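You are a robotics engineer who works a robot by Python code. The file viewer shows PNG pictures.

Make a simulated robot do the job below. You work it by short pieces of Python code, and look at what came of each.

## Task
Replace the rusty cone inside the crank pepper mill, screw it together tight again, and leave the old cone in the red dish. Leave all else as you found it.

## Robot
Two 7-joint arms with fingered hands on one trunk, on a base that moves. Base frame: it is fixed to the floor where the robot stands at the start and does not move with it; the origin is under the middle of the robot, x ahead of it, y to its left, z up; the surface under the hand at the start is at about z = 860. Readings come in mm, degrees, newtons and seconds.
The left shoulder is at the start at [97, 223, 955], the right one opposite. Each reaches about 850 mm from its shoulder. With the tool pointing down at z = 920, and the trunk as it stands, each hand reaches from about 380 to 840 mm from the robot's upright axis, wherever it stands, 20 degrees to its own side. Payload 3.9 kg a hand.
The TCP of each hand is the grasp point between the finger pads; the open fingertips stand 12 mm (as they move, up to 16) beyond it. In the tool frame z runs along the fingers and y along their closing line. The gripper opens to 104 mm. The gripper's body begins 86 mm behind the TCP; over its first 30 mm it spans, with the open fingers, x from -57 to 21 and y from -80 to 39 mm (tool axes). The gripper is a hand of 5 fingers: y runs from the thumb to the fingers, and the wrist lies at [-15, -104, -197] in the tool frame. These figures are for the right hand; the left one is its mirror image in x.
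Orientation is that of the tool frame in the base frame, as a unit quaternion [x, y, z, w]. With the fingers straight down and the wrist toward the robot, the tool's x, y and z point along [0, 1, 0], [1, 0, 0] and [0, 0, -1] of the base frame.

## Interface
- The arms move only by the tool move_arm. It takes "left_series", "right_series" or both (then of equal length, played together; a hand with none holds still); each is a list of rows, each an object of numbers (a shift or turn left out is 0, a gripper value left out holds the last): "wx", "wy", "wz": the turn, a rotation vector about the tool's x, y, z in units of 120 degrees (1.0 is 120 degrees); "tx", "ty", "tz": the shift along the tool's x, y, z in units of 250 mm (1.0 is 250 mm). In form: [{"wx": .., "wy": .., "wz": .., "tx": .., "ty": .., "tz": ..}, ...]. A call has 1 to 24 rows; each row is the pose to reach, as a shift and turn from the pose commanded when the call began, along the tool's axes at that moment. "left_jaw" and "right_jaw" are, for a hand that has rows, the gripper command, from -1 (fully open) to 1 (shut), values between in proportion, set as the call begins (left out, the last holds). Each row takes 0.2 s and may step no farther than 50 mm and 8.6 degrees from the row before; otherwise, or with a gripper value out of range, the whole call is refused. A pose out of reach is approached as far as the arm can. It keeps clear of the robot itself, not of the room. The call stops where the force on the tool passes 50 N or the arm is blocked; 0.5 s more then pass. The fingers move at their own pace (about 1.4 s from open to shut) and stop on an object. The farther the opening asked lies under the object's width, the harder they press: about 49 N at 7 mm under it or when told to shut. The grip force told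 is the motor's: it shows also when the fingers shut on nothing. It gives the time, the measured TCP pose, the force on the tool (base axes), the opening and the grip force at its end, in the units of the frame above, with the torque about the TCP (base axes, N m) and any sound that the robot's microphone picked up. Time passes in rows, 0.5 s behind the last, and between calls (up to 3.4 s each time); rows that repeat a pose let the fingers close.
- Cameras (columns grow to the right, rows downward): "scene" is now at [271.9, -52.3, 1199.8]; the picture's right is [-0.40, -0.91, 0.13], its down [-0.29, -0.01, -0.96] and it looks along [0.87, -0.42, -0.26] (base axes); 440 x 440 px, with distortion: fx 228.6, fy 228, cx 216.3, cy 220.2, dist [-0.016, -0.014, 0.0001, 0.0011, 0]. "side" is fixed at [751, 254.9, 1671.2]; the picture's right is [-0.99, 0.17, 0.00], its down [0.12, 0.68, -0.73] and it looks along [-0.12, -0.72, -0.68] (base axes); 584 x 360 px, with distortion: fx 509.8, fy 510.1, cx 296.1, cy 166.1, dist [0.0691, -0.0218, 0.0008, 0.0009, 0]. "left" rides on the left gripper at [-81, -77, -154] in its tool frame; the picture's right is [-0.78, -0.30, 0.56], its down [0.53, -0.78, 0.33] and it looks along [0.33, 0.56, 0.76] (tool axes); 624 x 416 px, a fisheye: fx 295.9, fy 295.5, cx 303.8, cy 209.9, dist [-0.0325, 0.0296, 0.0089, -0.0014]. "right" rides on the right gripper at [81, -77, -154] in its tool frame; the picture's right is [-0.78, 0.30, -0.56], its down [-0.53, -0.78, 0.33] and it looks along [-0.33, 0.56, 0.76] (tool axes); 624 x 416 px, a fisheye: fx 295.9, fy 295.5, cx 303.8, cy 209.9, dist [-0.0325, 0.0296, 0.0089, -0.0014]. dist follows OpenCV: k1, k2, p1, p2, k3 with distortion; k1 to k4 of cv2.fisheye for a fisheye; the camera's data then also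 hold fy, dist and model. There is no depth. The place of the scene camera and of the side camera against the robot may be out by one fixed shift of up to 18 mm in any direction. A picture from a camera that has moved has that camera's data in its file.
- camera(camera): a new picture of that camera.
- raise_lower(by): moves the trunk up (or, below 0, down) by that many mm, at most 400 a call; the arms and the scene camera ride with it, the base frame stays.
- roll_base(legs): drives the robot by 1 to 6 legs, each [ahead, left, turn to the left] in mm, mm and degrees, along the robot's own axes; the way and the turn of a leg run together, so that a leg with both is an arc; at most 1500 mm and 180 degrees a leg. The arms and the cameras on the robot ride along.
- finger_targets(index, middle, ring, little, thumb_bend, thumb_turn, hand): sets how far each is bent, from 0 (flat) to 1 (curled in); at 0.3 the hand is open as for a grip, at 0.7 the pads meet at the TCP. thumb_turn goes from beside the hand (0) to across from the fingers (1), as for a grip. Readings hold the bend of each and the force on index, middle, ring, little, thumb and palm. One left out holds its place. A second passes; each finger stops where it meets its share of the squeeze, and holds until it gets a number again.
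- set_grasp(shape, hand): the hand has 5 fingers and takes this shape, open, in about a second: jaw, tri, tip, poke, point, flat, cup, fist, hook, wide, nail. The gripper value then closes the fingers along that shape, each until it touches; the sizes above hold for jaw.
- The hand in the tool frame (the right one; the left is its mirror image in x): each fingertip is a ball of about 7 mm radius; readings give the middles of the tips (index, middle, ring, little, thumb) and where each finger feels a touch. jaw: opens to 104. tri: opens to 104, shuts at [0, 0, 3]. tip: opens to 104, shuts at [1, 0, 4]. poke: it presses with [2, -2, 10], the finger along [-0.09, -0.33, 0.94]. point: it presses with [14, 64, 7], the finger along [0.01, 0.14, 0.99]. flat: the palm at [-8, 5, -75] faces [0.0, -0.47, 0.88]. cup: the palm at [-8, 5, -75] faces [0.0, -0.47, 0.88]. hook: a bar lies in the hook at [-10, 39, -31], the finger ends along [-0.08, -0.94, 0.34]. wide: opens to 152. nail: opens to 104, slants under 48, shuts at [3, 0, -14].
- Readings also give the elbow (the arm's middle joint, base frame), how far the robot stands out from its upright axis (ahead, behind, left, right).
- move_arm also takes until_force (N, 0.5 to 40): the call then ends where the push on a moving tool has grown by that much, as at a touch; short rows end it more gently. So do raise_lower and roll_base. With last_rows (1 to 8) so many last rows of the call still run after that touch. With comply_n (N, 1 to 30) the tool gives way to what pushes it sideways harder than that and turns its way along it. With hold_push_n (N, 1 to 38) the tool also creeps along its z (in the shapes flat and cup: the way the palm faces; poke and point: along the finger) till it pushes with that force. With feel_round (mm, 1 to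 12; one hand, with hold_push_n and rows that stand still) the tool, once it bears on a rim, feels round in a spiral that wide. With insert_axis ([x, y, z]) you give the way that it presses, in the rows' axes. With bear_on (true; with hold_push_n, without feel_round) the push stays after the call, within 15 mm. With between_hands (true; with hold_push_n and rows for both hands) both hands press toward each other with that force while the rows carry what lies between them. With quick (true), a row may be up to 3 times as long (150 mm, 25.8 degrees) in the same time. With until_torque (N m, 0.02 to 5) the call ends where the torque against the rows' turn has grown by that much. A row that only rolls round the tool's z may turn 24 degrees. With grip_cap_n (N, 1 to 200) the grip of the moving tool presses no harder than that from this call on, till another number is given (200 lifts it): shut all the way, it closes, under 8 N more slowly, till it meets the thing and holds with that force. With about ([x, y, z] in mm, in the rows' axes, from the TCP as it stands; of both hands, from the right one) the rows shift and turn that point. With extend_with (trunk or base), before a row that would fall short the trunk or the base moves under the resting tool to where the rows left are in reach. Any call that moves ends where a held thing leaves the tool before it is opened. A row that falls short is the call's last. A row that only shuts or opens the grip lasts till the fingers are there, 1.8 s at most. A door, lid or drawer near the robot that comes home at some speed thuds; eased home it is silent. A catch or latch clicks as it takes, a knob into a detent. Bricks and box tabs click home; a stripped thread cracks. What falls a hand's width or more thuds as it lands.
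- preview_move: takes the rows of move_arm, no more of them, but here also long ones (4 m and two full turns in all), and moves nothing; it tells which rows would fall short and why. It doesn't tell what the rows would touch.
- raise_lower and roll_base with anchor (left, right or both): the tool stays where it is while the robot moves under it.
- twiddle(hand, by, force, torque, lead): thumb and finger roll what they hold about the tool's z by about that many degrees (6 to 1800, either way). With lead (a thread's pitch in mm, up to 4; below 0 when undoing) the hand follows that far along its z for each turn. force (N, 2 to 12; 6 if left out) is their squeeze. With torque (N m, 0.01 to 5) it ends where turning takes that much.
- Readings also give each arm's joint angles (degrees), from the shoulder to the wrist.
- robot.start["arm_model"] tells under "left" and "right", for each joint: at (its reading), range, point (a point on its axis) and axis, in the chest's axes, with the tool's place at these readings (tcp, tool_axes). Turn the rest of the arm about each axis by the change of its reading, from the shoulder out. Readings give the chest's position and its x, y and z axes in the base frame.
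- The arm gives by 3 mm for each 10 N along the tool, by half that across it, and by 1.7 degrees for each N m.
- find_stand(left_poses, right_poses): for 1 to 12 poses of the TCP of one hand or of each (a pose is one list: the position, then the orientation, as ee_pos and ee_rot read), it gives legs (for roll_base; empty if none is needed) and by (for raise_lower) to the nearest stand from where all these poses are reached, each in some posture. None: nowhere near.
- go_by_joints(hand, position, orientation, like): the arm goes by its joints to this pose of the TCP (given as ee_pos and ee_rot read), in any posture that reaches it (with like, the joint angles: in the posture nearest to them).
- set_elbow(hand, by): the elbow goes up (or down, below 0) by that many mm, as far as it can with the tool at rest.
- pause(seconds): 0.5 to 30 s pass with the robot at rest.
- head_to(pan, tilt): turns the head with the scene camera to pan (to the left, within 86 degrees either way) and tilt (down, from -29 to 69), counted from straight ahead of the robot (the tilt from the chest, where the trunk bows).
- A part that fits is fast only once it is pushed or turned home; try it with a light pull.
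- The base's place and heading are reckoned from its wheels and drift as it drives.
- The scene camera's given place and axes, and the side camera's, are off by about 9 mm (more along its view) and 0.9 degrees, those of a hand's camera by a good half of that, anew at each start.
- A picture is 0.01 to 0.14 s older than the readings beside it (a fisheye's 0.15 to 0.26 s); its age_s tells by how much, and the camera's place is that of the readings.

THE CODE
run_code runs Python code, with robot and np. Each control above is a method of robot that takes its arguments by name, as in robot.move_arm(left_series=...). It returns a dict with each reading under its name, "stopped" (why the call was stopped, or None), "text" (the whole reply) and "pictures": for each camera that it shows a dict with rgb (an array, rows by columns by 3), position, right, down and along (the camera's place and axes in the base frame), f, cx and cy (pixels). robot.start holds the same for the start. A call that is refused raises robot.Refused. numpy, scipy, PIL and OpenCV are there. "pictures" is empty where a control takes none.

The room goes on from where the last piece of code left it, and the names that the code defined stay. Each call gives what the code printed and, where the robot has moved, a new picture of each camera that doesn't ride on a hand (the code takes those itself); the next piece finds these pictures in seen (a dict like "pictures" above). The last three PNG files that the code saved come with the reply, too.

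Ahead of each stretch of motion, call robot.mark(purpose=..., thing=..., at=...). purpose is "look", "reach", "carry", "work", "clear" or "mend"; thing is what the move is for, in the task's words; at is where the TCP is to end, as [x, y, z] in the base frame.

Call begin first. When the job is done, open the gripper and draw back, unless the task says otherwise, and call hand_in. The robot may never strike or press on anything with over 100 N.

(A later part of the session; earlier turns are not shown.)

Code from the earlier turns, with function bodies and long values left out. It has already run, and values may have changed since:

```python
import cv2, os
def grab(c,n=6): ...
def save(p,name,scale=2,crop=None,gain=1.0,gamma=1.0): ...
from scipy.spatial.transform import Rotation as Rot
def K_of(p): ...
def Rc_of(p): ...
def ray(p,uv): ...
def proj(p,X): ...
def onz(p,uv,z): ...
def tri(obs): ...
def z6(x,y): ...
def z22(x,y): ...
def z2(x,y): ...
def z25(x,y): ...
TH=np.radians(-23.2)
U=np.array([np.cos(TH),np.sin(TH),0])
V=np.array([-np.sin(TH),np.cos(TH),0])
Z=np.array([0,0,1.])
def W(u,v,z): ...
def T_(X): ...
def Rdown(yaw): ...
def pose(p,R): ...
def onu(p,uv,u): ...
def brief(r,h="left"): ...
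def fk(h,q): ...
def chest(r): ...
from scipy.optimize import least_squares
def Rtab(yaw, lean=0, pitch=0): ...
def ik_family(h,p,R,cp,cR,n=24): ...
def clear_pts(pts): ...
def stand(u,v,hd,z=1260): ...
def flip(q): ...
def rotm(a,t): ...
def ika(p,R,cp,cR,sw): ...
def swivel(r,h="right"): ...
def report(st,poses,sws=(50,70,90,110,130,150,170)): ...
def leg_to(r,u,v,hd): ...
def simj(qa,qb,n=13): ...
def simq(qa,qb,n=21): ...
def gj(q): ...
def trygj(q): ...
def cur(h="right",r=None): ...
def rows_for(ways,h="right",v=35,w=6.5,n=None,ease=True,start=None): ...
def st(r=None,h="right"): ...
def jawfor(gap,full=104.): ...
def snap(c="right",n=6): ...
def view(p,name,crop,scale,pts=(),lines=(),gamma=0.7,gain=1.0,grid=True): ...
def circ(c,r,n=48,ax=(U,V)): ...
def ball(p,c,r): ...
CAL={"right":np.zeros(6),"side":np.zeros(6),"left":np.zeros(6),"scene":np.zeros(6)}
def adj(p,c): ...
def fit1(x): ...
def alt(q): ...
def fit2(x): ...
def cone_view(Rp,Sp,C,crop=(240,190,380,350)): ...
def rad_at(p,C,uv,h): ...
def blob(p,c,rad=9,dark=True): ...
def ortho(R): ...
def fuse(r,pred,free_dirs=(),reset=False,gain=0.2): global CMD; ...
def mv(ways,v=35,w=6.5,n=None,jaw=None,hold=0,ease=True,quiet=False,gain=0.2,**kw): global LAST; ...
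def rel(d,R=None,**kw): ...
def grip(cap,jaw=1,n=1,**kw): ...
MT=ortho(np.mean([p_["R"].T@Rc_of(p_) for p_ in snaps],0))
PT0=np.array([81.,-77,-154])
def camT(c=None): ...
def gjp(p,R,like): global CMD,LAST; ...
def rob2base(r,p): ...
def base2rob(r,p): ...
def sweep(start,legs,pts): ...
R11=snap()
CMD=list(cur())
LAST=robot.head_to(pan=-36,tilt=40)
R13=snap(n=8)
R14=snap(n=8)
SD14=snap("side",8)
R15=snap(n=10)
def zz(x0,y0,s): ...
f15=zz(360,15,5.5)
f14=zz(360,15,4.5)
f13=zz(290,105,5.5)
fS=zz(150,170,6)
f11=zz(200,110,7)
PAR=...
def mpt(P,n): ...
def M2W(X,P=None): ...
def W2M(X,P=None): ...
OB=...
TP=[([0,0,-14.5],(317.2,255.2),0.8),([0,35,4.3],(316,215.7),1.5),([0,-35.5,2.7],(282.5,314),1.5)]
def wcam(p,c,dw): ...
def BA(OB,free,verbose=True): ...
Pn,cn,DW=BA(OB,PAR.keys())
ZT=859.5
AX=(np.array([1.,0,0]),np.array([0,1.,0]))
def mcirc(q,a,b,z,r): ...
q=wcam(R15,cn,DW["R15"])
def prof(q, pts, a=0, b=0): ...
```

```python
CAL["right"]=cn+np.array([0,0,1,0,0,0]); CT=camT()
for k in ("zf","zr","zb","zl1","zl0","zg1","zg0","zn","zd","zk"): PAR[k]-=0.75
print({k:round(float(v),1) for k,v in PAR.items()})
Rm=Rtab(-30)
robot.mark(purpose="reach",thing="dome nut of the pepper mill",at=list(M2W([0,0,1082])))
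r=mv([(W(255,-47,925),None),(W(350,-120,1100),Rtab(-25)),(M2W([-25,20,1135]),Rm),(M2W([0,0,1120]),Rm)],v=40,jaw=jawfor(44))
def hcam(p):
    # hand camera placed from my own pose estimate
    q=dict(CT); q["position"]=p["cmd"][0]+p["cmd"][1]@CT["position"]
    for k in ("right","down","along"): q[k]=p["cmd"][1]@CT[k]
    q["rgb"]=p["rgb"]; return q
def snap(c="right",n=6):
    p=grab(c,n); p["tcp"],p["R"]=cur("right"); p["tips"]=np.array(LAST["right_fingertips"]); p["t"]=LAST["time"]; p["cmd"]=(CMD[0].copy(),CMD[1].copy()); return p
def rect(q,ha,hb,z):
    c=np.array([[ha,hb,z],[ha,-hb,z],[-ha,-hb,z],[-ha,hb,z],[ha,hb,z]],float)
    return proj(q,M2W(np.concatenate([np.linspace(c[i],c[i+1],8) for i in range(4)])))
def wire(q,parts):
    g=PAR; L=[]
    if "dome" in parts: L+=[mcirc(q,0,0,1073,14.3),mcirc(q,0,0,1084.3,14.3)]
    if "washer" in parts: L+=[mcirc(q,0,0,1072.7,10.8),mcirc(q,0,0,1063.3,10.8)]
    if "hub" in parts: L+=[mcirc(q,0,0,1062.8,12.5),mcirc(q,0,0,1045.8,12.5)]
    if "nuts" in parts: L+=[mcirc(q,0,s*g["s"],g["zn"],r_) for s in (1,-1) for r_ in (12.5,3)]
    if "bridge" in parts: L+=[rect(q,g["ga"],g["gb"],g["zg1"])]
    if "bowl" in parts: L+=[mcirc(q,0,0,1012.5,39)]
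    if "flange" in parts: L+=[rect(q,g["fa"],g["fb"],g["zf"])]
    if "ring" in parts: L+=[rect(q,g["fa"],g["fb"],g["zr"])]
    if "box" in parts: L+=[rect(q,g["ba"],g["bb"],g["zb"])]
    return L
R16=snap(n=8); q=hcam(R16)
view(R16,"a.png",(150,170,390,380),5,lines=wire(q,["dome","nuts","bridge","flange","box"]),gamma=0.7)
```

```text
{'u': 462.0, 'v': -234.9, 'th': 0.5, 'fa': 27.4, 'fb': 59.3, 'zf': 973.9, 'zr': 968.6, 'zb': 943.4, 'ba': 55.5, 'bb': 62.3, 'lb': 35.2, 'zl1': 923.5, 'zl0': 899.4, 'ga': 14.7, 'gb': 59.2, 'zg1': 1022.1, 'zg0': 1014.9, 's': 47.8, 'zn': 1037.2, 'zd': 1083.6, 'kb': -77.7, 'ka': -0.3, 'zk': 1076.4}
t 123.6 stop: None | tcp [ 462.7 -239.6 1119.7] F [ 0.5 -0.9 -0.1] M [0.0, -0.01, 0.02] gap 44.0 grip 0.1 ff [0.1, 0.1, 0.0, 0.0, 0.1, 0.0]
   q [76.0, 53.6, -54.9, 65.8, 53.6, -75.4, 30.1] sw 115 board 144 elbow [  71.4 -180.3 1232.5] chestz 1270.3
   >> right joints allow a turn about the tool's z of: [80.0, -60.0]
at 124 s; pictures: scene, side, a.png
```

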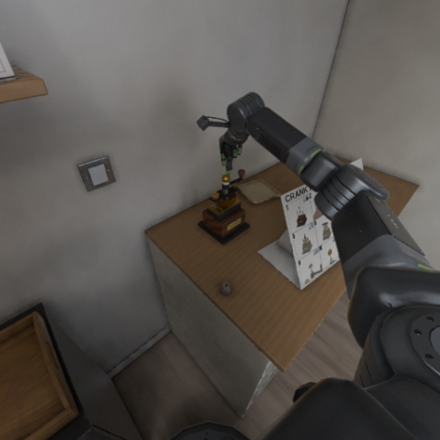

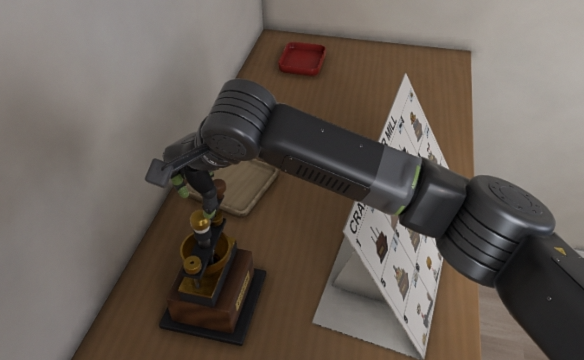

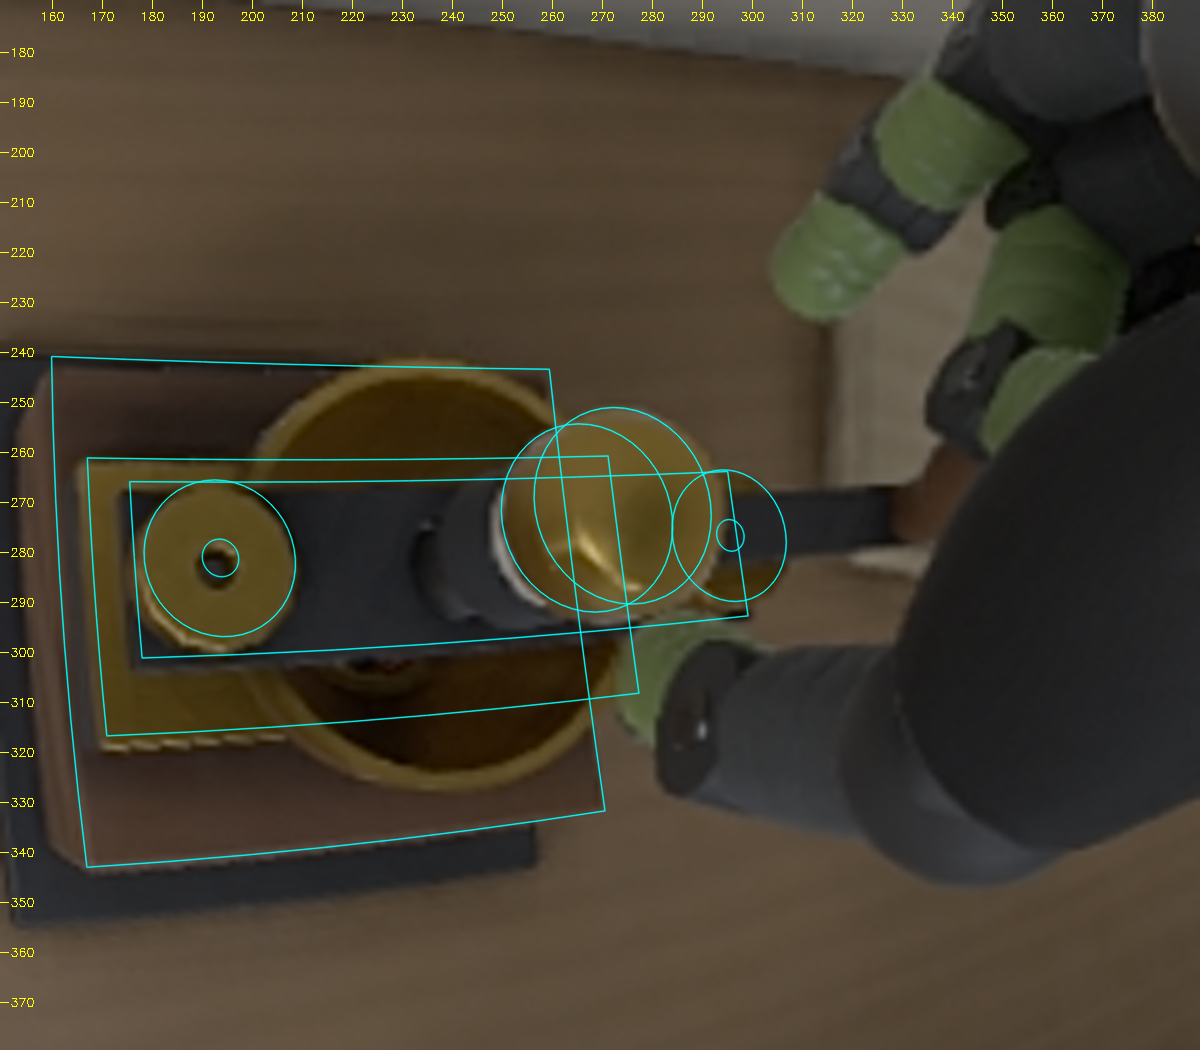

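```python
def camtcp(p):
    R=Rc_of(p)@MT.T; return p["position"]-R@PT0,R
def posecmp(p):
    c,R=camtcp(p); cp,cR=chest(LAST); f,Rf,_,_=fk("right",LAST["right_joint angles"])
    e=lambda A:np.round(Rot.from_matrix(A@p["cmd"][1].T).as_rotvec(degrees=True)@np.c_[U,V,Z],2).tolist()
    print("cmd",T_(p["cmd"][0]),"meas",T_(p["tcp"]),e(p["R"]),"cam",T_(c),e(R),"fk",T_(cp+cR@f))
posecmp(R16)
f16=zz(150,170,5)
view(R16,"a.png",(155,235,315,335),7.5,gamma=0.6)
```

```text
cmd [ 462.1 -235.9 1119.9] meas [ 462.7 -239.6 1119.7] [0.06, -0.07, -0.15] cam [ 462.8 -237.6 1119.3] [0.18, 0.03, -0.19] fk [ 461.6 -237.6 1120.8]
at 124 s; pictures: a.png
```

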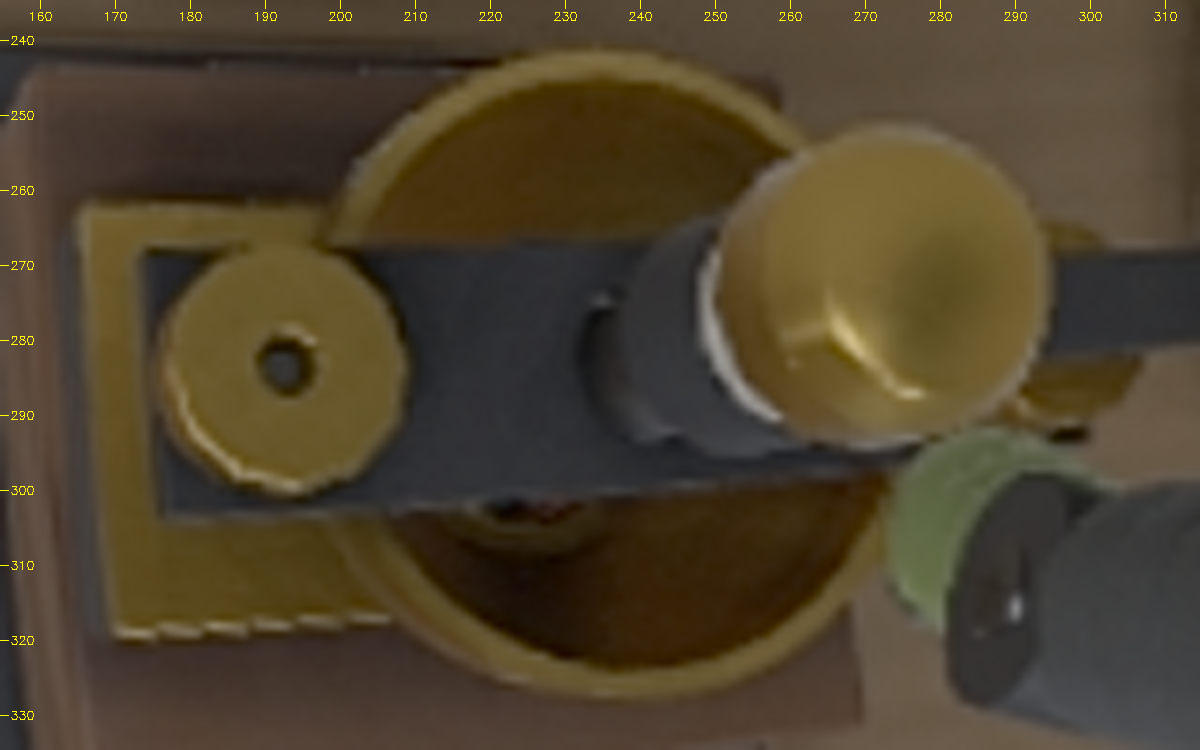

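```python
OB.append(("R16",R16,"right",dict(fl_BL=(165,261.6),fl_FL=(169.8,320),gt_BL=(173.4,268),gt_FL=(176,303.8),nut_L=(192.7,283.3),dome=(273.6,272.3),bx_FR=(269.5,330.8),bx_BR=(258.5,245.5))))
Pn,cn,DW=BA(OB,PAR.keys())
def est(p):
    c,R=camtcp(p); return (c+p["tcp"])/2, ortho(R+p["R"])
```

```text
R15 [ 0.1  0.1 -0.   0.  -0.1  0. ] rms 0.40 {'fl_FL': [0.3, 1.1], 'bx_BL': [0.4, -1.0], 'bx_FL': [1.5, 0.2]}
R14 [ 0.1  0.3 -0.1  0.   0.   0. ] rms 0.41 {'fl_FL': [1.4, 0.5], 'bx_FL': [1.3, -0.3]}
R13 [-0.4 -0.2  0.8 -0.1  0.  -0. ] rms 0.42 {}
R11 [-1.   1.9 -0.2  0.  -0.  -0.3] rms 0.48 {'fl_FL': [0.9, -1.0], 'dome': [0.6, -1.2]}
SD [ 1.2  5.9 -0.9 -0.2 -0.1  0.3] rms 0.47 {'bx_BL': [-1.6, -0.0], 'bx_FL': [-0.2, 1.1]}
R16 [ 0.1 -0.2 -0.4 -0.  -0.  -0. ] rms 0.59 {'fl_BL': [0.3, 1.2], 'bx_FR': [0.1, 1.5]}
{'u': (460.8, 1.2), 'v': (-233.5, 2.4), 'th': (0.6, 0.3), 'fa': (27.5, 0.2), 'fb': (59.3, 0.3), 'zf': (977.0, 3.0), 'zr': (971.7, 3.0), 'zb': (946.6, 3.0), 'ba': (55.2, 0.4), 'bb': (62.4, 0.6), 'lb': (35.3, 0.4), 'zl1': (926.5, 3.0), 'zl0': (902.5, 3.0), 'ga': (14.7, 0.2), 'gb': (59.4, 0.4), 'zg1': (1025.0, 3.0), 'zg0': (1017.9, 3.0), 's': (47.7, 0.4), 'zn': (1040.2, 3.0), 'zd': (1086.6, 3.0), 'kb': (-77.6, 2.0), 'ka': (-0.6, 1.5), 'zk': (1079.4, 3.1)}
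cal [0.02, 3.82, 5.38, 0.12, 0.02, 0.14] [0.56, 0.91, 3.65, 0.19, 0.14, 0.16]
at 124 s; pictures: none, as the robot has not moved
```

```python
import inspect
def BA(OB,free,along=(7.5,0.3),show=True):
    keys=list(free); x0=np.r_[[PAR[k] for k in keys],CAL["right"],np.zeros(6*len(OB))]; nk=len(keys)
    def res(x,show=False):
        P=dict(PAR); P.update(zip(keys,x[:nk])); c=x[nk:nk+6]; out=[c[:2]/3,[(c[2]-along[0])/along[1]],c[3:]/.35,(x[:nk]-x0[:nk])/20]; ct=camT(c)
        for X,uv,s in TP: out.append((proj(ct,X)-uv)/s)
        for i,(nm,p,kind,o) in enumerate(OB):
            dw=x[nk+6+6*i:nk+12+6*i]
            sg=np.array([12,12,8,.6,.6,.8]) if kind=="side" else np.array([6,6,.8,.1,.1,.5]) if nm=="R11" else np.array([.8,.8,.8,.1,.1,.1])
            out.append(dw/sg); q=wcam(p,c if kind=="right" else np.zeros(6),dw)
            e=proj(q,M2W([mpt(P,n) for n in o],P)).reshape(-1,2)-np.array(list(o.values())); w=np.array([1.2 if n in("dome","knob") or n[:2] in("bx","st") else .45 for n in o])
            out.append((e/w[:,None]).ravel())
            if show: print(nm,dw,"rms %.2f"%np.sqrt((e**2).mean()),{n:np.round(v,1).tolist() for n,v in zip(o,e) if np.abs(v).max()>1.5})
        return np.concatenate(out)
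    o=least_squares(res,x0,loss="soft_l1"); res(o.x,show); sd_=np.sqrt(np.diag(np.linalg.inv(o.jac.T@o.jac)))
    print({k:round(v,1) for k,v in zip(keys,o.x[:nk].tolist())}); print("cal",np.round(o.x[nk:nk+6],2).tolist(),np.round(sd_[nk:nk+6],2).tolist())
    return dict(zip(keys,o.x[:nk])),o.x[nk:nk+6],{OB[i][0]:o.x[nk+6+6*i:nk+12+6*i] for i in range(len(OB))}
Pn,cn,DW=BA(OB,PAR.keys(),show=False); PAR.update(Pn); CAL["right"]=cn; CT=camT()
q=wcam(R16,cn,DW["R16"]); tcp_true=q["position"]-CMD[1]@CT["position"]; print("tcp by fit",T_(tcp_true),"in mill",W2M(tcp_true))
CMD[0]=tcp_true.copy()
r=mv([(M2W([0,0,1083]),None)],v=14,gain=0)
R17=snap(n=8); posecmp(R17)
EX,EY,EZ=np.eye(3)
def tcirc(x,y,z,r): return proj(CT,circ([x,y,z],r,ax=(EX,EY)))
view(R17,"a.png",(250,200,360,330),8,lines=[tcirc(0,0,1083-1073.3,14.3),tcirc(0,0,1083-1084.5,14.3),tcirc(0,0,1083-1063.5,10.8),tcirc(0,0,1083-1046,12.5)],gamma=0.7)
```

```text
{'u': 461.2, 'v': -234.8, 'th': 0.6, 'fa': 27.5, 'fb': 59.3, 'zf': 975.3, 'zr': 970.1, 'zb': 944.9, 'ba': 55.2, 'bb': 62.4, 'lb': 35.3, 'zl1': 924.9, 'zl0': 900.9, 'ga': 14.7, 'gb': 59.4, 'zg1': 1023.4, 'zg0': 1016.3, 's': 47.7, 'zn': 1038.5, 'zd': 1084.9, 'kb': -77.6, 'ka': -0.5, 'zk': 1077.8}
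cal [0.04, 4.15, 7.51, 0.11, 0.04, 0.16] [0.55, 0.71, 0.3, 0.18, 0.14, 0.16]
tcp by fit [ 463.5 -238.1 1119.3] in mill [   2.3   -3.3 1119.3]
t 124.9 stop: None | tcp [ 458.8 -232.2 1087.4] F [0.1 0.  0.2] M [0.01, -0.04, -0.01] gap 44.0 grip 0.0 ff [0.0, 0.0, 0.0, 0.0, 0.1, 0.0]
   q [71.5, 54.7, -54.9, 68.6, 52.8, -72.5, 33.1] sw 112 board 124 elbow [  63.2 -185.7 1217.9] chestz 1270.3
   >> right joints allow a turn about the tool's z of: [80.0, -60.0]
cmd [ 461.2 -234.8 1083. ] meas [ 458.8 -232.2 1087.4] [0.23, 0.08, -0.29] cam [ 458.9 -231.4 1086.1] [0.12, 0.01, -0.12] fk [ 458.  -232.3 1088. ]
at 125 s; pictures: scene, side, a.png
```

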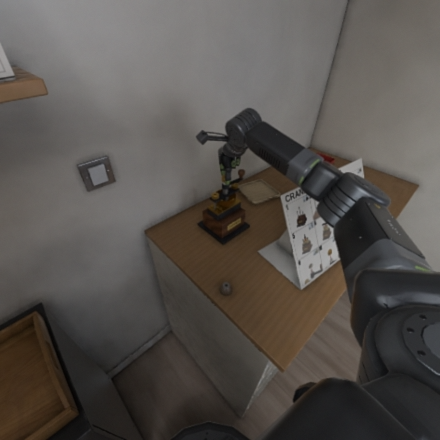

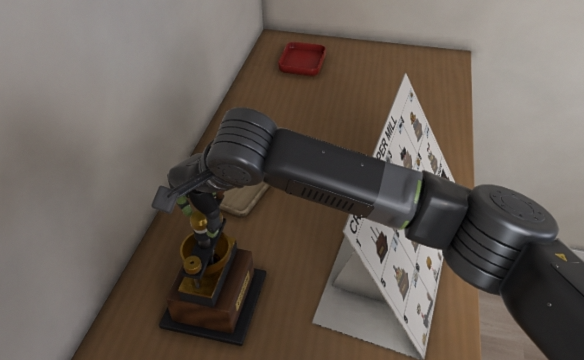

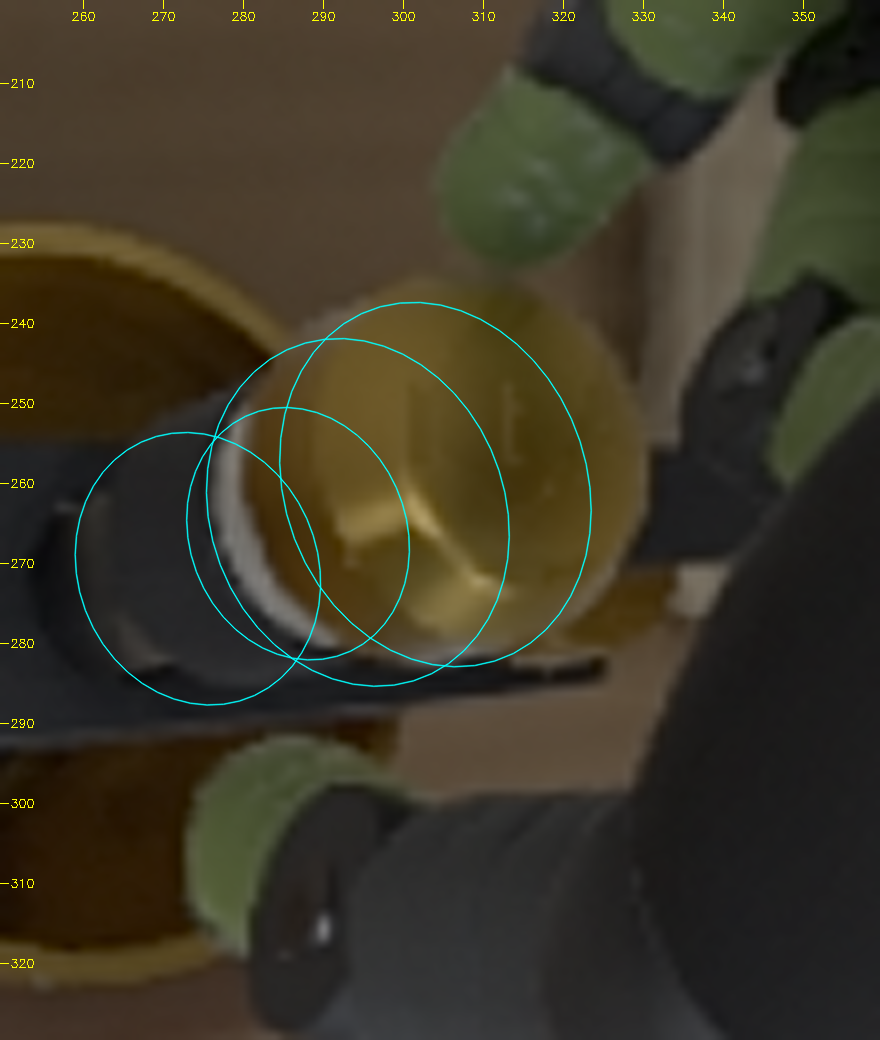

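```python
CMD[0]=W(459.2,-231.8,1083.7)
r=mv([(M2W([0,0,1083.7]),None)],n=1,hold=3,gain=0)
R18=snap(n=6); posecmp(R18)
view(R18,"a.png",(250,200,360,330),6,lines=[tcirc(0,0,1083.7-1074,14.3),tcirc(0,0,1083.7-1085,14.3),tcirc(0,0,1083.7-1064.2,10.8),tcirc(0,0,1083.7-1046.7,12.5)],gamma=0.7)
```

```text
t 125.8 stop: None | tcp [ 461.9 -235.9 1085.6] F [0.2 0.5 0.7] M [0.03, 0.01, 0.01] gap 44.0 grip 0.0 ff [0.0, 0.0, 0.0, 0.0, 0.0, 0.0]
   q [72.7, 54.7, -56.9, 67.2, 53.9, -71.3, 32.7] sw 111 board 127 elbow [  65.2 -181.1 1223.4] chestz 1272.8
   >> right joints allow a turn about the tool's z of: [80.0, -60.0]
cmd [ 461.2 -234.8 1083.7] meas [ 461.9 -235.9 1085.6] [0.22, -0.08, -0.29] cam [ 461.  -236.2 1085.2] [0.23, 0.12, -0.13] fk [ 459.4 -234.4 1089.2]
at 126 s; pictures: scene, side, a.png
```

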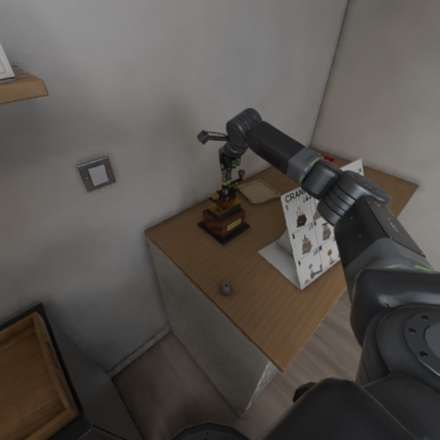

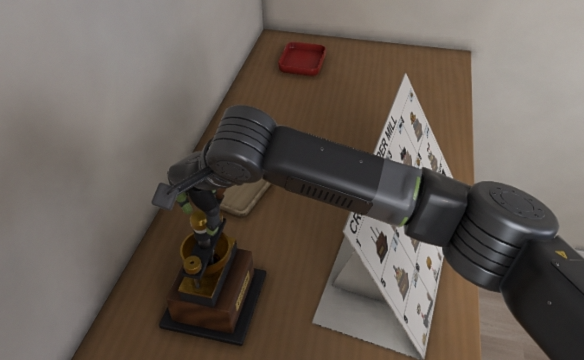

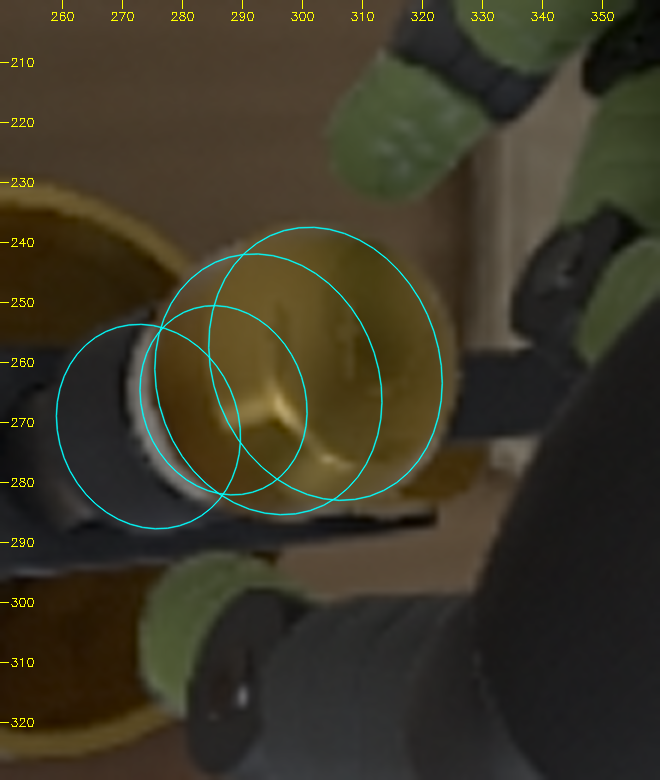

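```python
r=rel(-Z*1.8,n=1,hold=1)
grip(25,1)
R19=snap(n=6); posecmp(R19); DOME0=(CMD[0].copy(),CMD[1].copy())
robot.mark(purpose="work",thing="dome nut of the pepper mill",at=list(CMD[0]))
def turn(deg,dz=0,n=None,**kw):
    R=CMD[1]@Rot.from_euler("z",deg,degrees=True).as_matrix()
    return mv([(CMD[0]+Z*dz,R)],n=n or max(1,int(np.ceil(abs(deg)/4))),ease=False,gain=0,**kw)
for i in range(3):
    r=turn(-4,hold=2)
R20=snap(n=6)
view(R19,"a.png",(170,200,360,340),5,gamma=0.7); view(R20,"b.png",(170,200,360,340),5,gamma=0.7)
```

```text
t 126.3 stop: None | tcp [ 460.3 -235.4 1083.3] F [-0.4 -0.5  1.1] M [0.04, 0.04, 0.03] gap 44.0 grip 0.1 ff [0.0, 0.0, 0.0, 0.0, 0.0, 0.0]
   q [72.5, 54.8, -56.9, 67.5, 53.8, -71.2, 32.9] sw 111 board 126 elbow [  64.4 -183.9 1219.9] chestz 1272.8
   >> right joints allow a turn about the tool's z of: [80.0, -60.0]
t 128.6 stop: None | tcp [ 461.2 -235.1 1082.8] F [ 2.4  0.5 -0.2] M [-0.05, -0.05, -0.03] gap 24.7 grip 20.8 ff [15.2, 0.0, 0.0, 0.0, 14.2, 0.0]
   q [72.3, 55.0, -56.9, 67.7, 53.8, -71.1, 32.9] sw 111 board 125 elbow [  63.6 -184.2 1219.8] chestz 1272.6
   >> right_touch: [[0.2, 17.7, 3.2], -, -, -, [-0.3, -12.8, 0.2]]
   >> right joints allow a turn about the tool's z of: [80.0, -60.0]
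   tips [1.4, 19.2, 4.7] [1.3, -16.8, 3.4]
cmd [ 461.2 -234.8 1081.9] meas [ 461.2 -235.1 1082.8] [0.14, -0.15, -0.15] cam [ 459.9 -235.5 1082.8] [0.25, -0.03, -0.19] fk [ 458.4 -235.2 1086.2]
t 129.3 stop: None | tcp [ 461.5 -235.1 1082.8] F [ 2.2  0.9 -1.6] M [-0.03, -0.03, 0.0] gap 22.5 grip 25.3 ff [23.4, 0.1, 0.0, 0.0, 21.1, 0.0]
   q [72.0, 55.4, -56.3, 67.3, 56.2, -69.7, 28.2] sw 111 board 124 elbow [  63.3 -184.4 1219.1] chestz 1272.6
   >> right_touch: [[-0.6, 17.3, 2.4], -, -, -, [-0.2, -11.3, 1.6]]
   >> right joints allow a turn about the tool's z of: [80.0, -60.0]
t 130.1 stop: None | tcp [ 460.7 -236.4 1083.1] F [ 3.   0.8 -1.4] M [-0.05, -0.03, -0.07] gap 22.9 grip 24.9 ff [23.3, 0.1, 0.1, 0.0, 22.1, 0.0]
   q [71.6, 55.8, -55.6, 66.6, 58.9, -68.3, 22.8] sw 111 board 123 elbow [  58.  -187.8 1220.1] chestz 1272.6
   >> right_touch: [[-0.2, 17.4, 2.8], -, -, -, [1.1, -11.5, 1.5]]
   >> right joints allow a turn about the tool's z of: [90.0, -50.0]
t 130.7 stop: None | tcp [ 460.8 -236.2 1083.2] F [ 1.1  1.5 -0.2] M [-0.06, -0.09, -0.11] gap 22.9 grip 25.3 ff [21.9, 0.0, 0.0, 0.0, 22.3, 0.0]
   q [71.5, 55.8, -54.9, 65.6, 61.5, -67.4, 17.6] sw 112 board 123 elbow [  57.2 -185.9 1221.6] chestz 1272.6
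   >> right_touch: [[1.1, 15.9, 4.1], -, -, -, [1.2, -12.1, 2.2]]
   >> right joints allow a turn about the tool's z of: [90.0, -50.0]
at 131 s; pictures: scene, side, a.png, b.png
```

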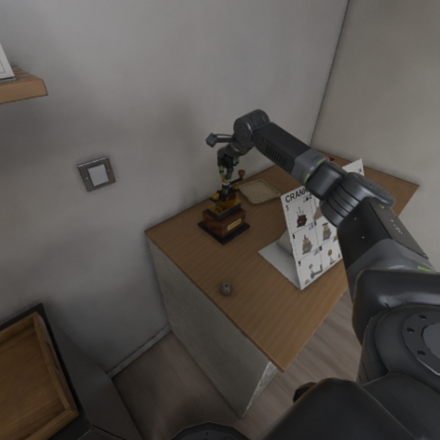

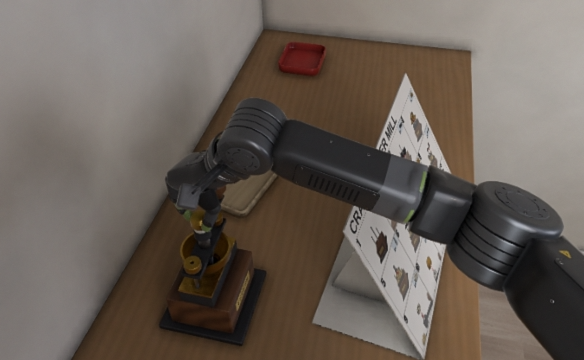

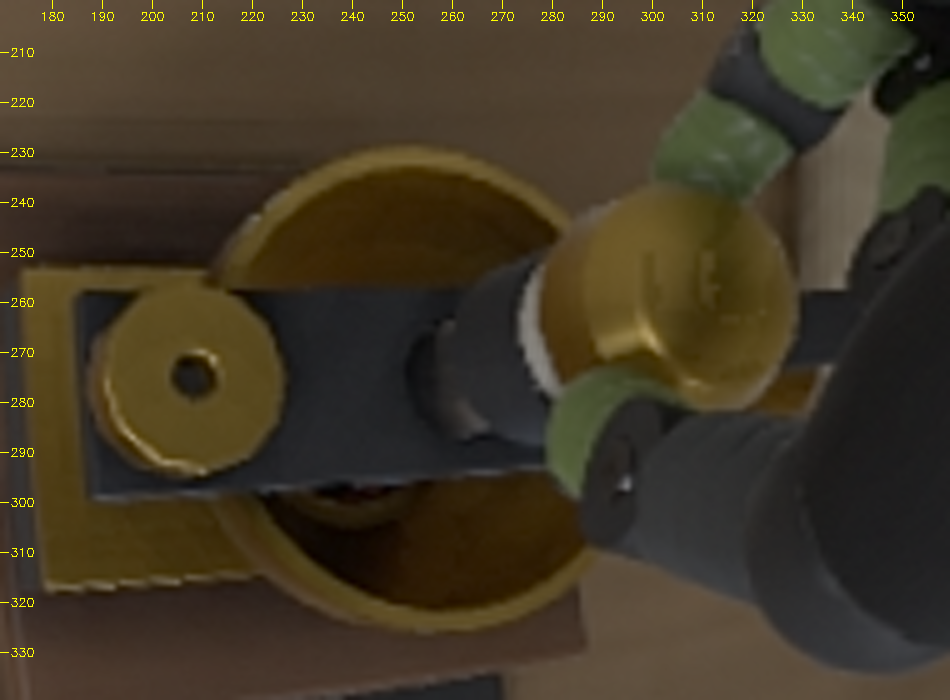

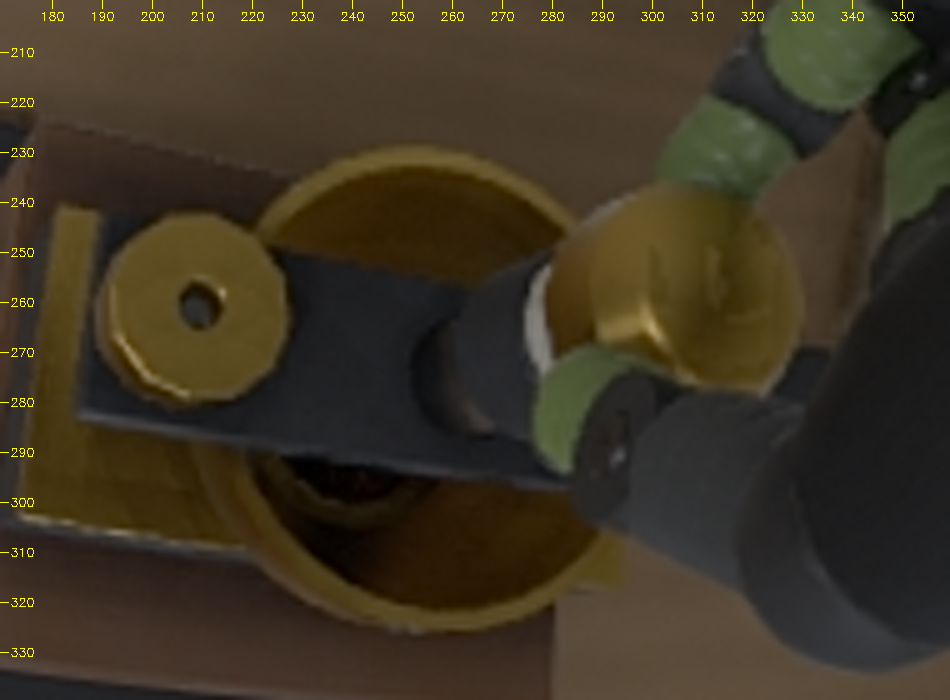

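```python
def tq(r=None):
    r=r or LAST; print("   Mz",r["right_wrist_torque"][2],"F",np.round(np.array(r["right_ft_force"])@np.c_[U,V,Z],1).tolist(),"gap",r["right_finger_gap"],"grip",r["right_grasp_force"],r.get("right_touch"),"tips x",r["right_fingertips"][0][0],r["right_fingertips"][4][0],r["stopped"],[l for l in r["text"].split("\n") if "sound" in l or "heard" in l])
for i in range(4):
    r=turn(-4,hold=1,quiet=True); tq()
SDa=snap("side",6); R20=snap(n=6)
def shift(pa,pb,box):
    A=np.asarray(pa["rgb"],np.float32).mean(2)[box[1]:box[3],box[0]:box[2]]; B=np.asarray(pb["rgb"],np.float32).mean(2)[box[1]:box[3],box[0]:box[2]]
    M=np.eye(2,3,dtype=np.float32); cc,M=cv2.findTransformECC(A,B,M,cv2.MOTION_TRANSLATION,(3,100,1e-6),None,1); return np.round(M[:,2],2).tolist(),round(cc,3)
def millmoved(p): print("mill shift px",shift(SD14,p,(152,312,176,336)),shift(SD14,p,(228,328,254,352)))
millmoved(SDa)
view(R20,"b.png",(170,200,360,340),5,gamma=0.7)
```

```text
Mz 0.0 F [2.0, 9.7, -0.9] gap 22.0 grip 25.0 [[-0.3, 12.5, 2.6], None, None, None, [-2.9, -11.9, 1.0]] tips x 2.2 -1.1 None []
   Mz 0.01 F [1.7, 10.2, -0.2] gap 21.3 grip 24.9 [[-0.9, 12.6, 3.1], None, None, None, [-1.2, -11.8, 0.5]] tips x 1.0 0.9 None []
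   Mz -0.06 F [-0.7, 10.6, -0.6] gap 21.3 grip 25.1 [[-0.5, 12.1, 1.9], None, None, None, [-0.9, -12.2, 1.2]] tips x 1.0 1.8 None []
   Mz -0.1 F [0.7, 8.2, -0.7] gap 21.3 grip 25.0 [[0.2, 11.6, 3.1], None, None, None, [0.0, -11.8, 1.3]] tips x 1.0 3.2 None []
mill shift px ([-0.019999999552965164, -0.019999999552965164], 0.999) ([0.0, -0.10999999940395355], 0.998)
at 133 s; pictures: scene, side, b.png
```

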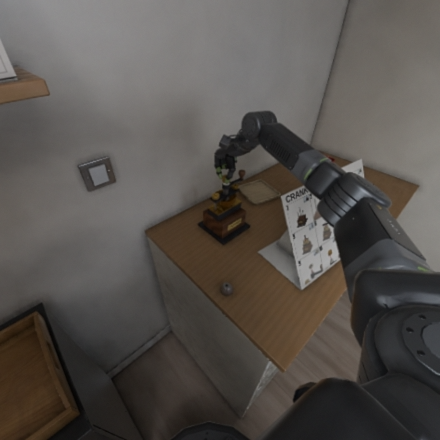

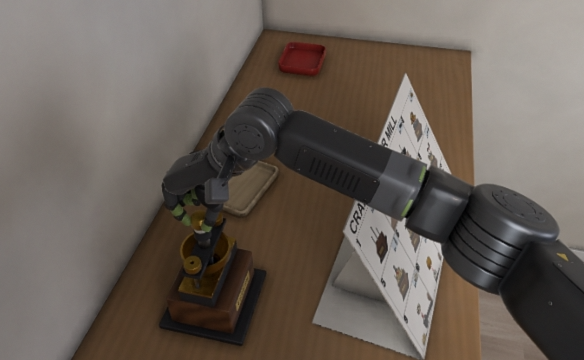

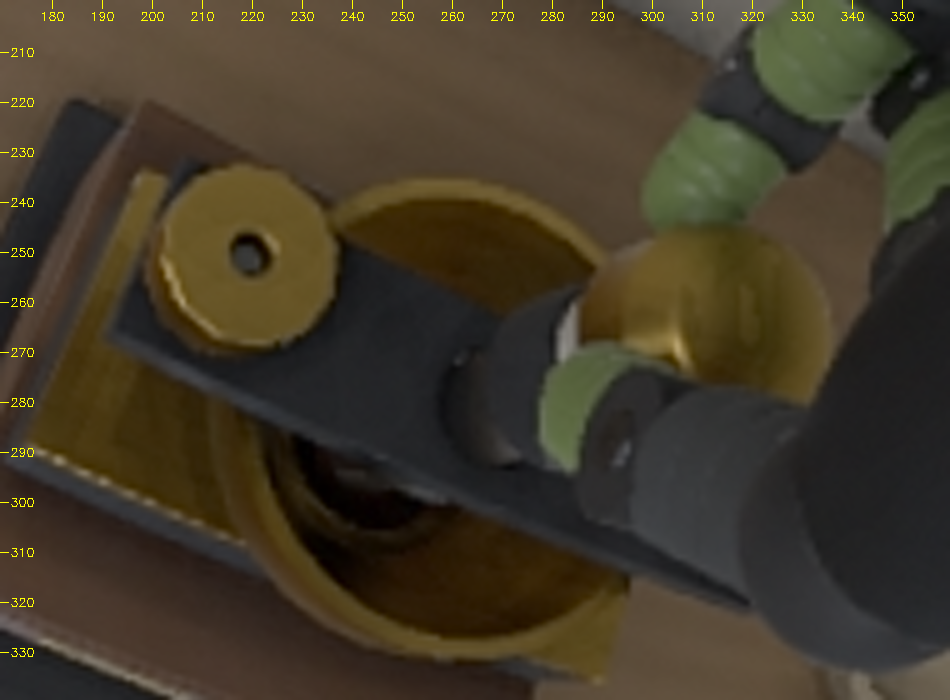

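```python
robot.mark(purpose="mend",thing="dome nut of the pepper mill",at=list(CMD[0]))
grip(None,jawfor(40))
R21=snap(n=8); posecmp(R21)
z_=1083
view(R21,"a.png",(250,200,360,330),8,lines=[tcirc(0,0,z_-1074,14.3),tcirc(0,0,z_-1085,14.3),tcirc(0,0,z_-1064.2,10.8),tcirc(0,0,z_-1046.7,12.5)],gamma=0.7)
```

```text
t 136.2 stop: None | tcp [ 462.1 -231.5 1082.9] F [ 0.2  0.4 -0.2] M [0.0, -0.01, 0.0] gap 41.1 grip 0.0 ff [0.1, 0.0, 0.0, 0.1, 0.0, 0.0]
   q [71.4, 54.4, -51.9, 59.1, 72.4, -66.3, -6.2] sw 115 board 119 elbow [  61.6 -182.9 1219.9] chestz 1271.8
   >> right joints allow a turn about the tool's z of: [110.0, -30.0]
   tips [0.1, 27.4, 4.2] [0.6, -28.3, 3.0]
cmd [ 461.2 -234.8 1081.9] meas [ 462.1 -231.5 1082.9] [-0.02, 0.02, 0.17] cam [ 462.  -230.1 1082.5] [-0.01, -0.04, 0.1] fk [ 460.7 -231.  1085. ]
at 136 s; pictures: scene, side, a.png
```

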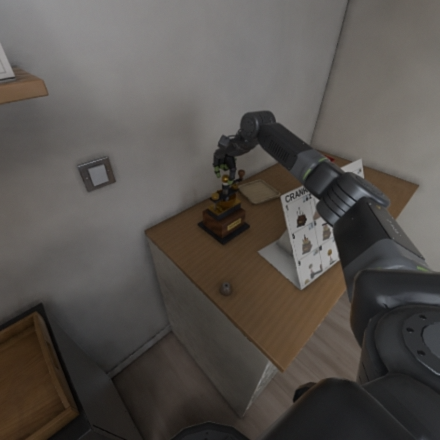

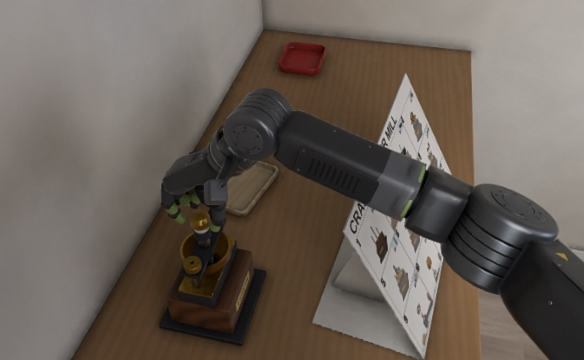

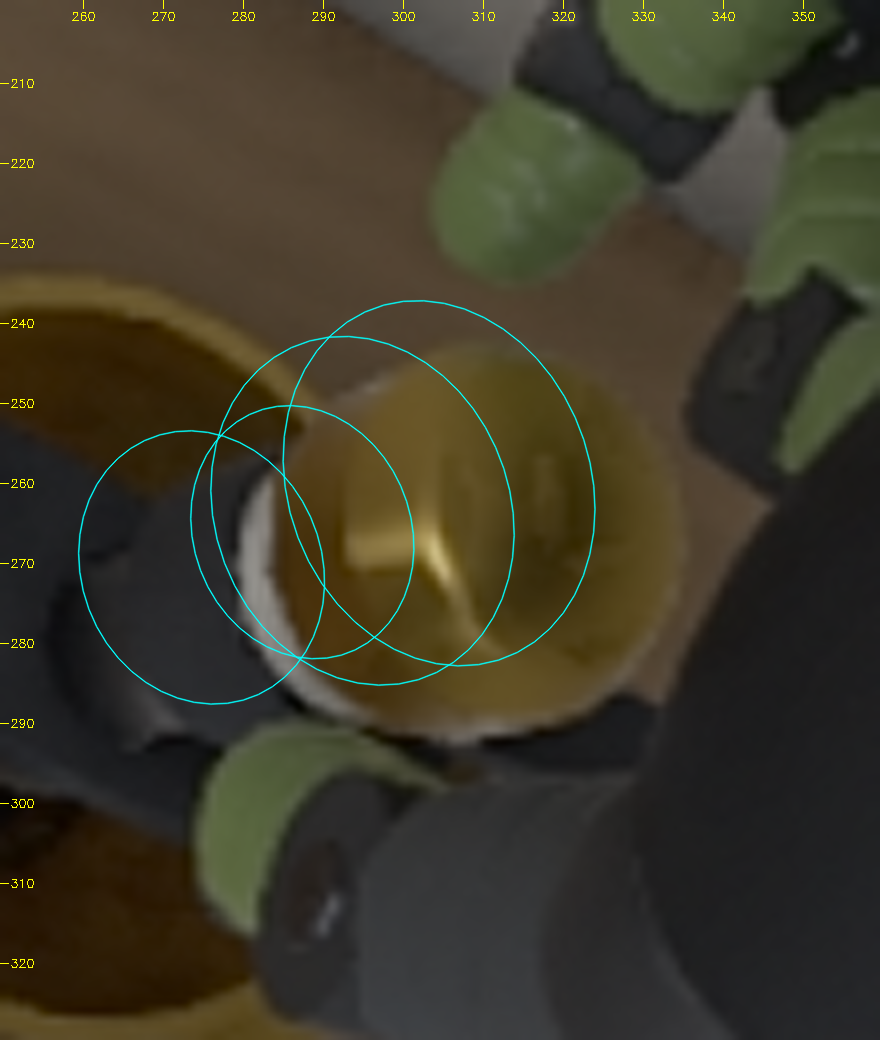

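```python
print(LAST["text"][LAST["text"].find("right_ee_pos"):])
print(onz(CT,(311.5,266.5),-2.2),onz(CT,(305.5,258.5),-2.2))
view(R21,"a.png",(150,200,360,350),5,lines=wire(adj(R21,CAL["right"]),["dome","nuts","bridge","flange","box","bowl"]),gamma=0.7)
view(R19,"b.png",(150,200,360,350),5,lines=wire(adj(R19,CAL["right"]),["dome","nuts","bridge","flange","box","bowl"]),gamma=0.7)
```

```text
right_ee_pos: [815.5, -265.8, 1082.9]
right_ee_rot: [0.844, 0.537, 0.0, 0.0]
right_ft_force: [0.4, 0.3, -0.2]
right_mean force: [1.03, 2.36, 0.13]
right_wrist_torque: [0.0, -0.01, 0.0]
right_finger_gap: 41.1
right_grasp_force: 0.0
right_shape: tip
right_bend: [0.54, 0.93, 0.95, 0.96, 0.54, 1.0]
right_finger forces: [0.1, 0.0, 0.0, 0.1, 0.0, 0.0]
right_fingertips: [[0.1, 27.4, 4.2], [-9.2, -4.3, -48.1], [-25.0, -6.7, -56.9], [-36.1, -7.4, -62.2], [0.6, -28.3, 3.0]]
right_joint angles: [71.4, 54.4, -51.9, 59.1, 72.4, -66.3, -6.2]
right_elbow: [466.6, -63.4, 1219.9]
right joints allow a turn about the tool's z of: [110.0, -30.0]
trunk travel left (down, up): [-386.0, 6.0]
robot x, y, heading: [528.0, 456.8, -29.6]
stands out: [657.0, 304.0, 541.0, 561.0]
chest position: [500.9, 467.4, 1271.8]
chest axes: [[0.8701, -0.4928, -0.002], [0.4928, 0.8701, 0.0008], [0.0013, -0.0017, 1.0]]
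head pan, tilt: [-35.9, 39.9]
[-5.6 -2.  -2.2] [ 0.2  0.7 -2.2]
at 136 s; pictures: a.png, b.png
```

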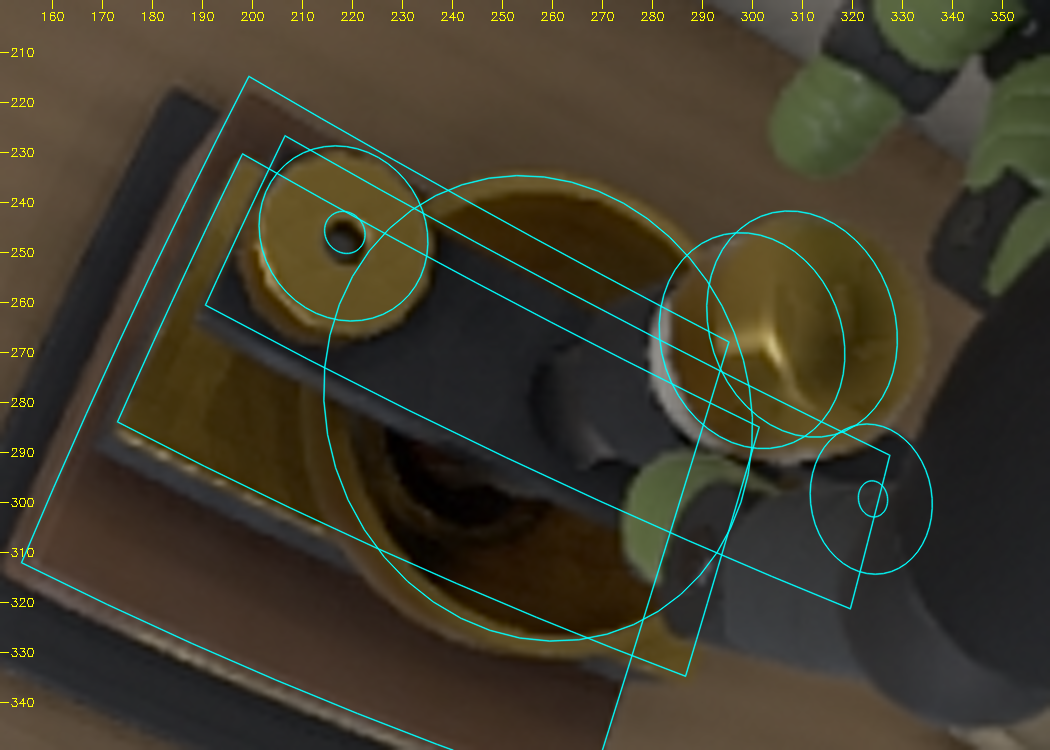

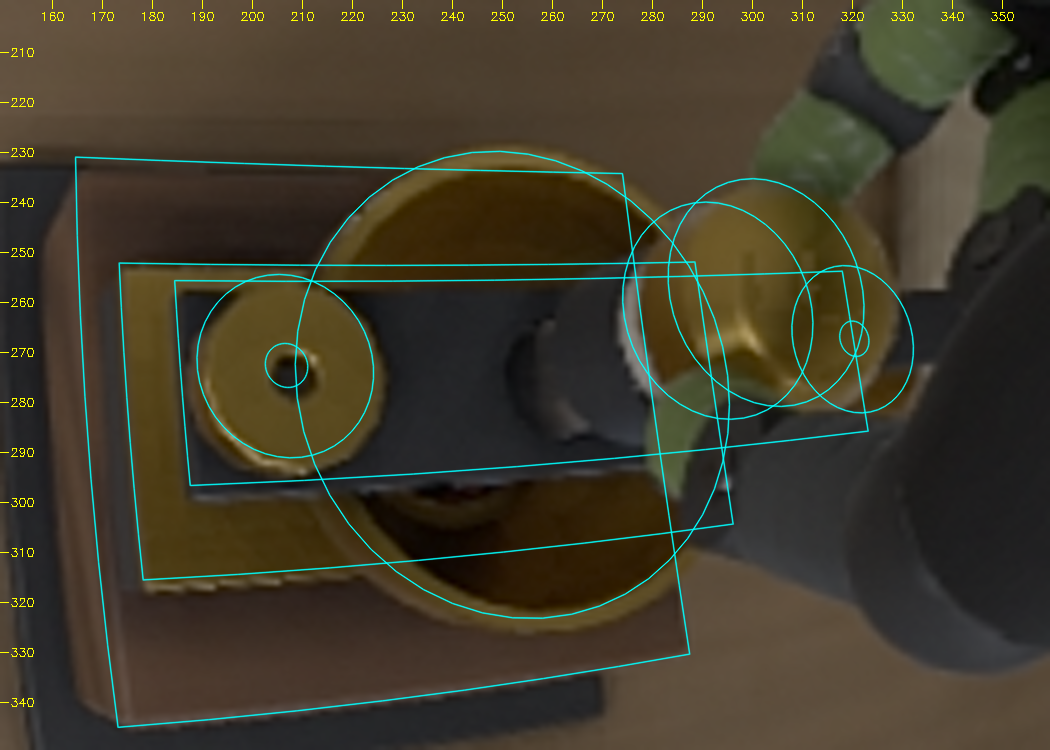

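```python
LAST=robot.set_grasp(shape="tri",hand="right"); print(LAST["right_fingertips"])
Rm=Rtab(-45)
r=mv([(M2W([0,0,1082]),Rm)],n=8,hold=2,gain=0,jaw=jawfor(42)); print(LAST["right_fingertips"])
R22=snap(n=8); posecmp(R22)
view(R22,"a.png",(250,200,360,330),8,lines=[tcirc(0,0,z_-1074,14.3),tcirc(0,0,z_-1085,14.3),tcirc(0,0,z_-1064.2,10.8),tcirc(0,0,z_-1046.7,12.5)],gamma=0.7)
```

```text
[[7.1, 57.0, 3.4], [-9.5, 55.4, 3.9], [-25.0, -6.7, -56.9], [-36.1, -7.4, -62.2], [-0.1, -59.0, 1.9]]
t 139.3 stop: None | tcp [ 460.3 -234.8 1083.1] F [ 0.2 -0.4  0.4] M [-0.01, 0.05, 0.03] gap 42.1 grip 0.0 ff [0.1, 0.1, 0.0, 0.0, 0.0, 0.1]
   q [72.3, 51.8, -56.1, 67.7, 44.5, -78.7, 48.7] sw 112 board 125 elbow [  81.5 -174.8 1217.8] chestz 1271.8
   >> right joints allow a turn about the tool's z of: [60.0, -80.0]
[[8.5, 28.0, 3.8], [-8.8, 28.3, 4.1], [-24.9, -6.7, -55.7], [-36.1, -7.4, -62.2], [0.1, -29.1, 3.6]]
cmd [ 461.2 -234.8 1082. ] meas [ 460.3 -234.8 1083.1] [0.29, -0.22, -0.01] cam [ 460.1 -233.9 1083.1] [0.4, -0.16, 0.04] fk [ 458.4 -235.1 1085.7]
at 139 s; pictures: scene, side, a.png
```

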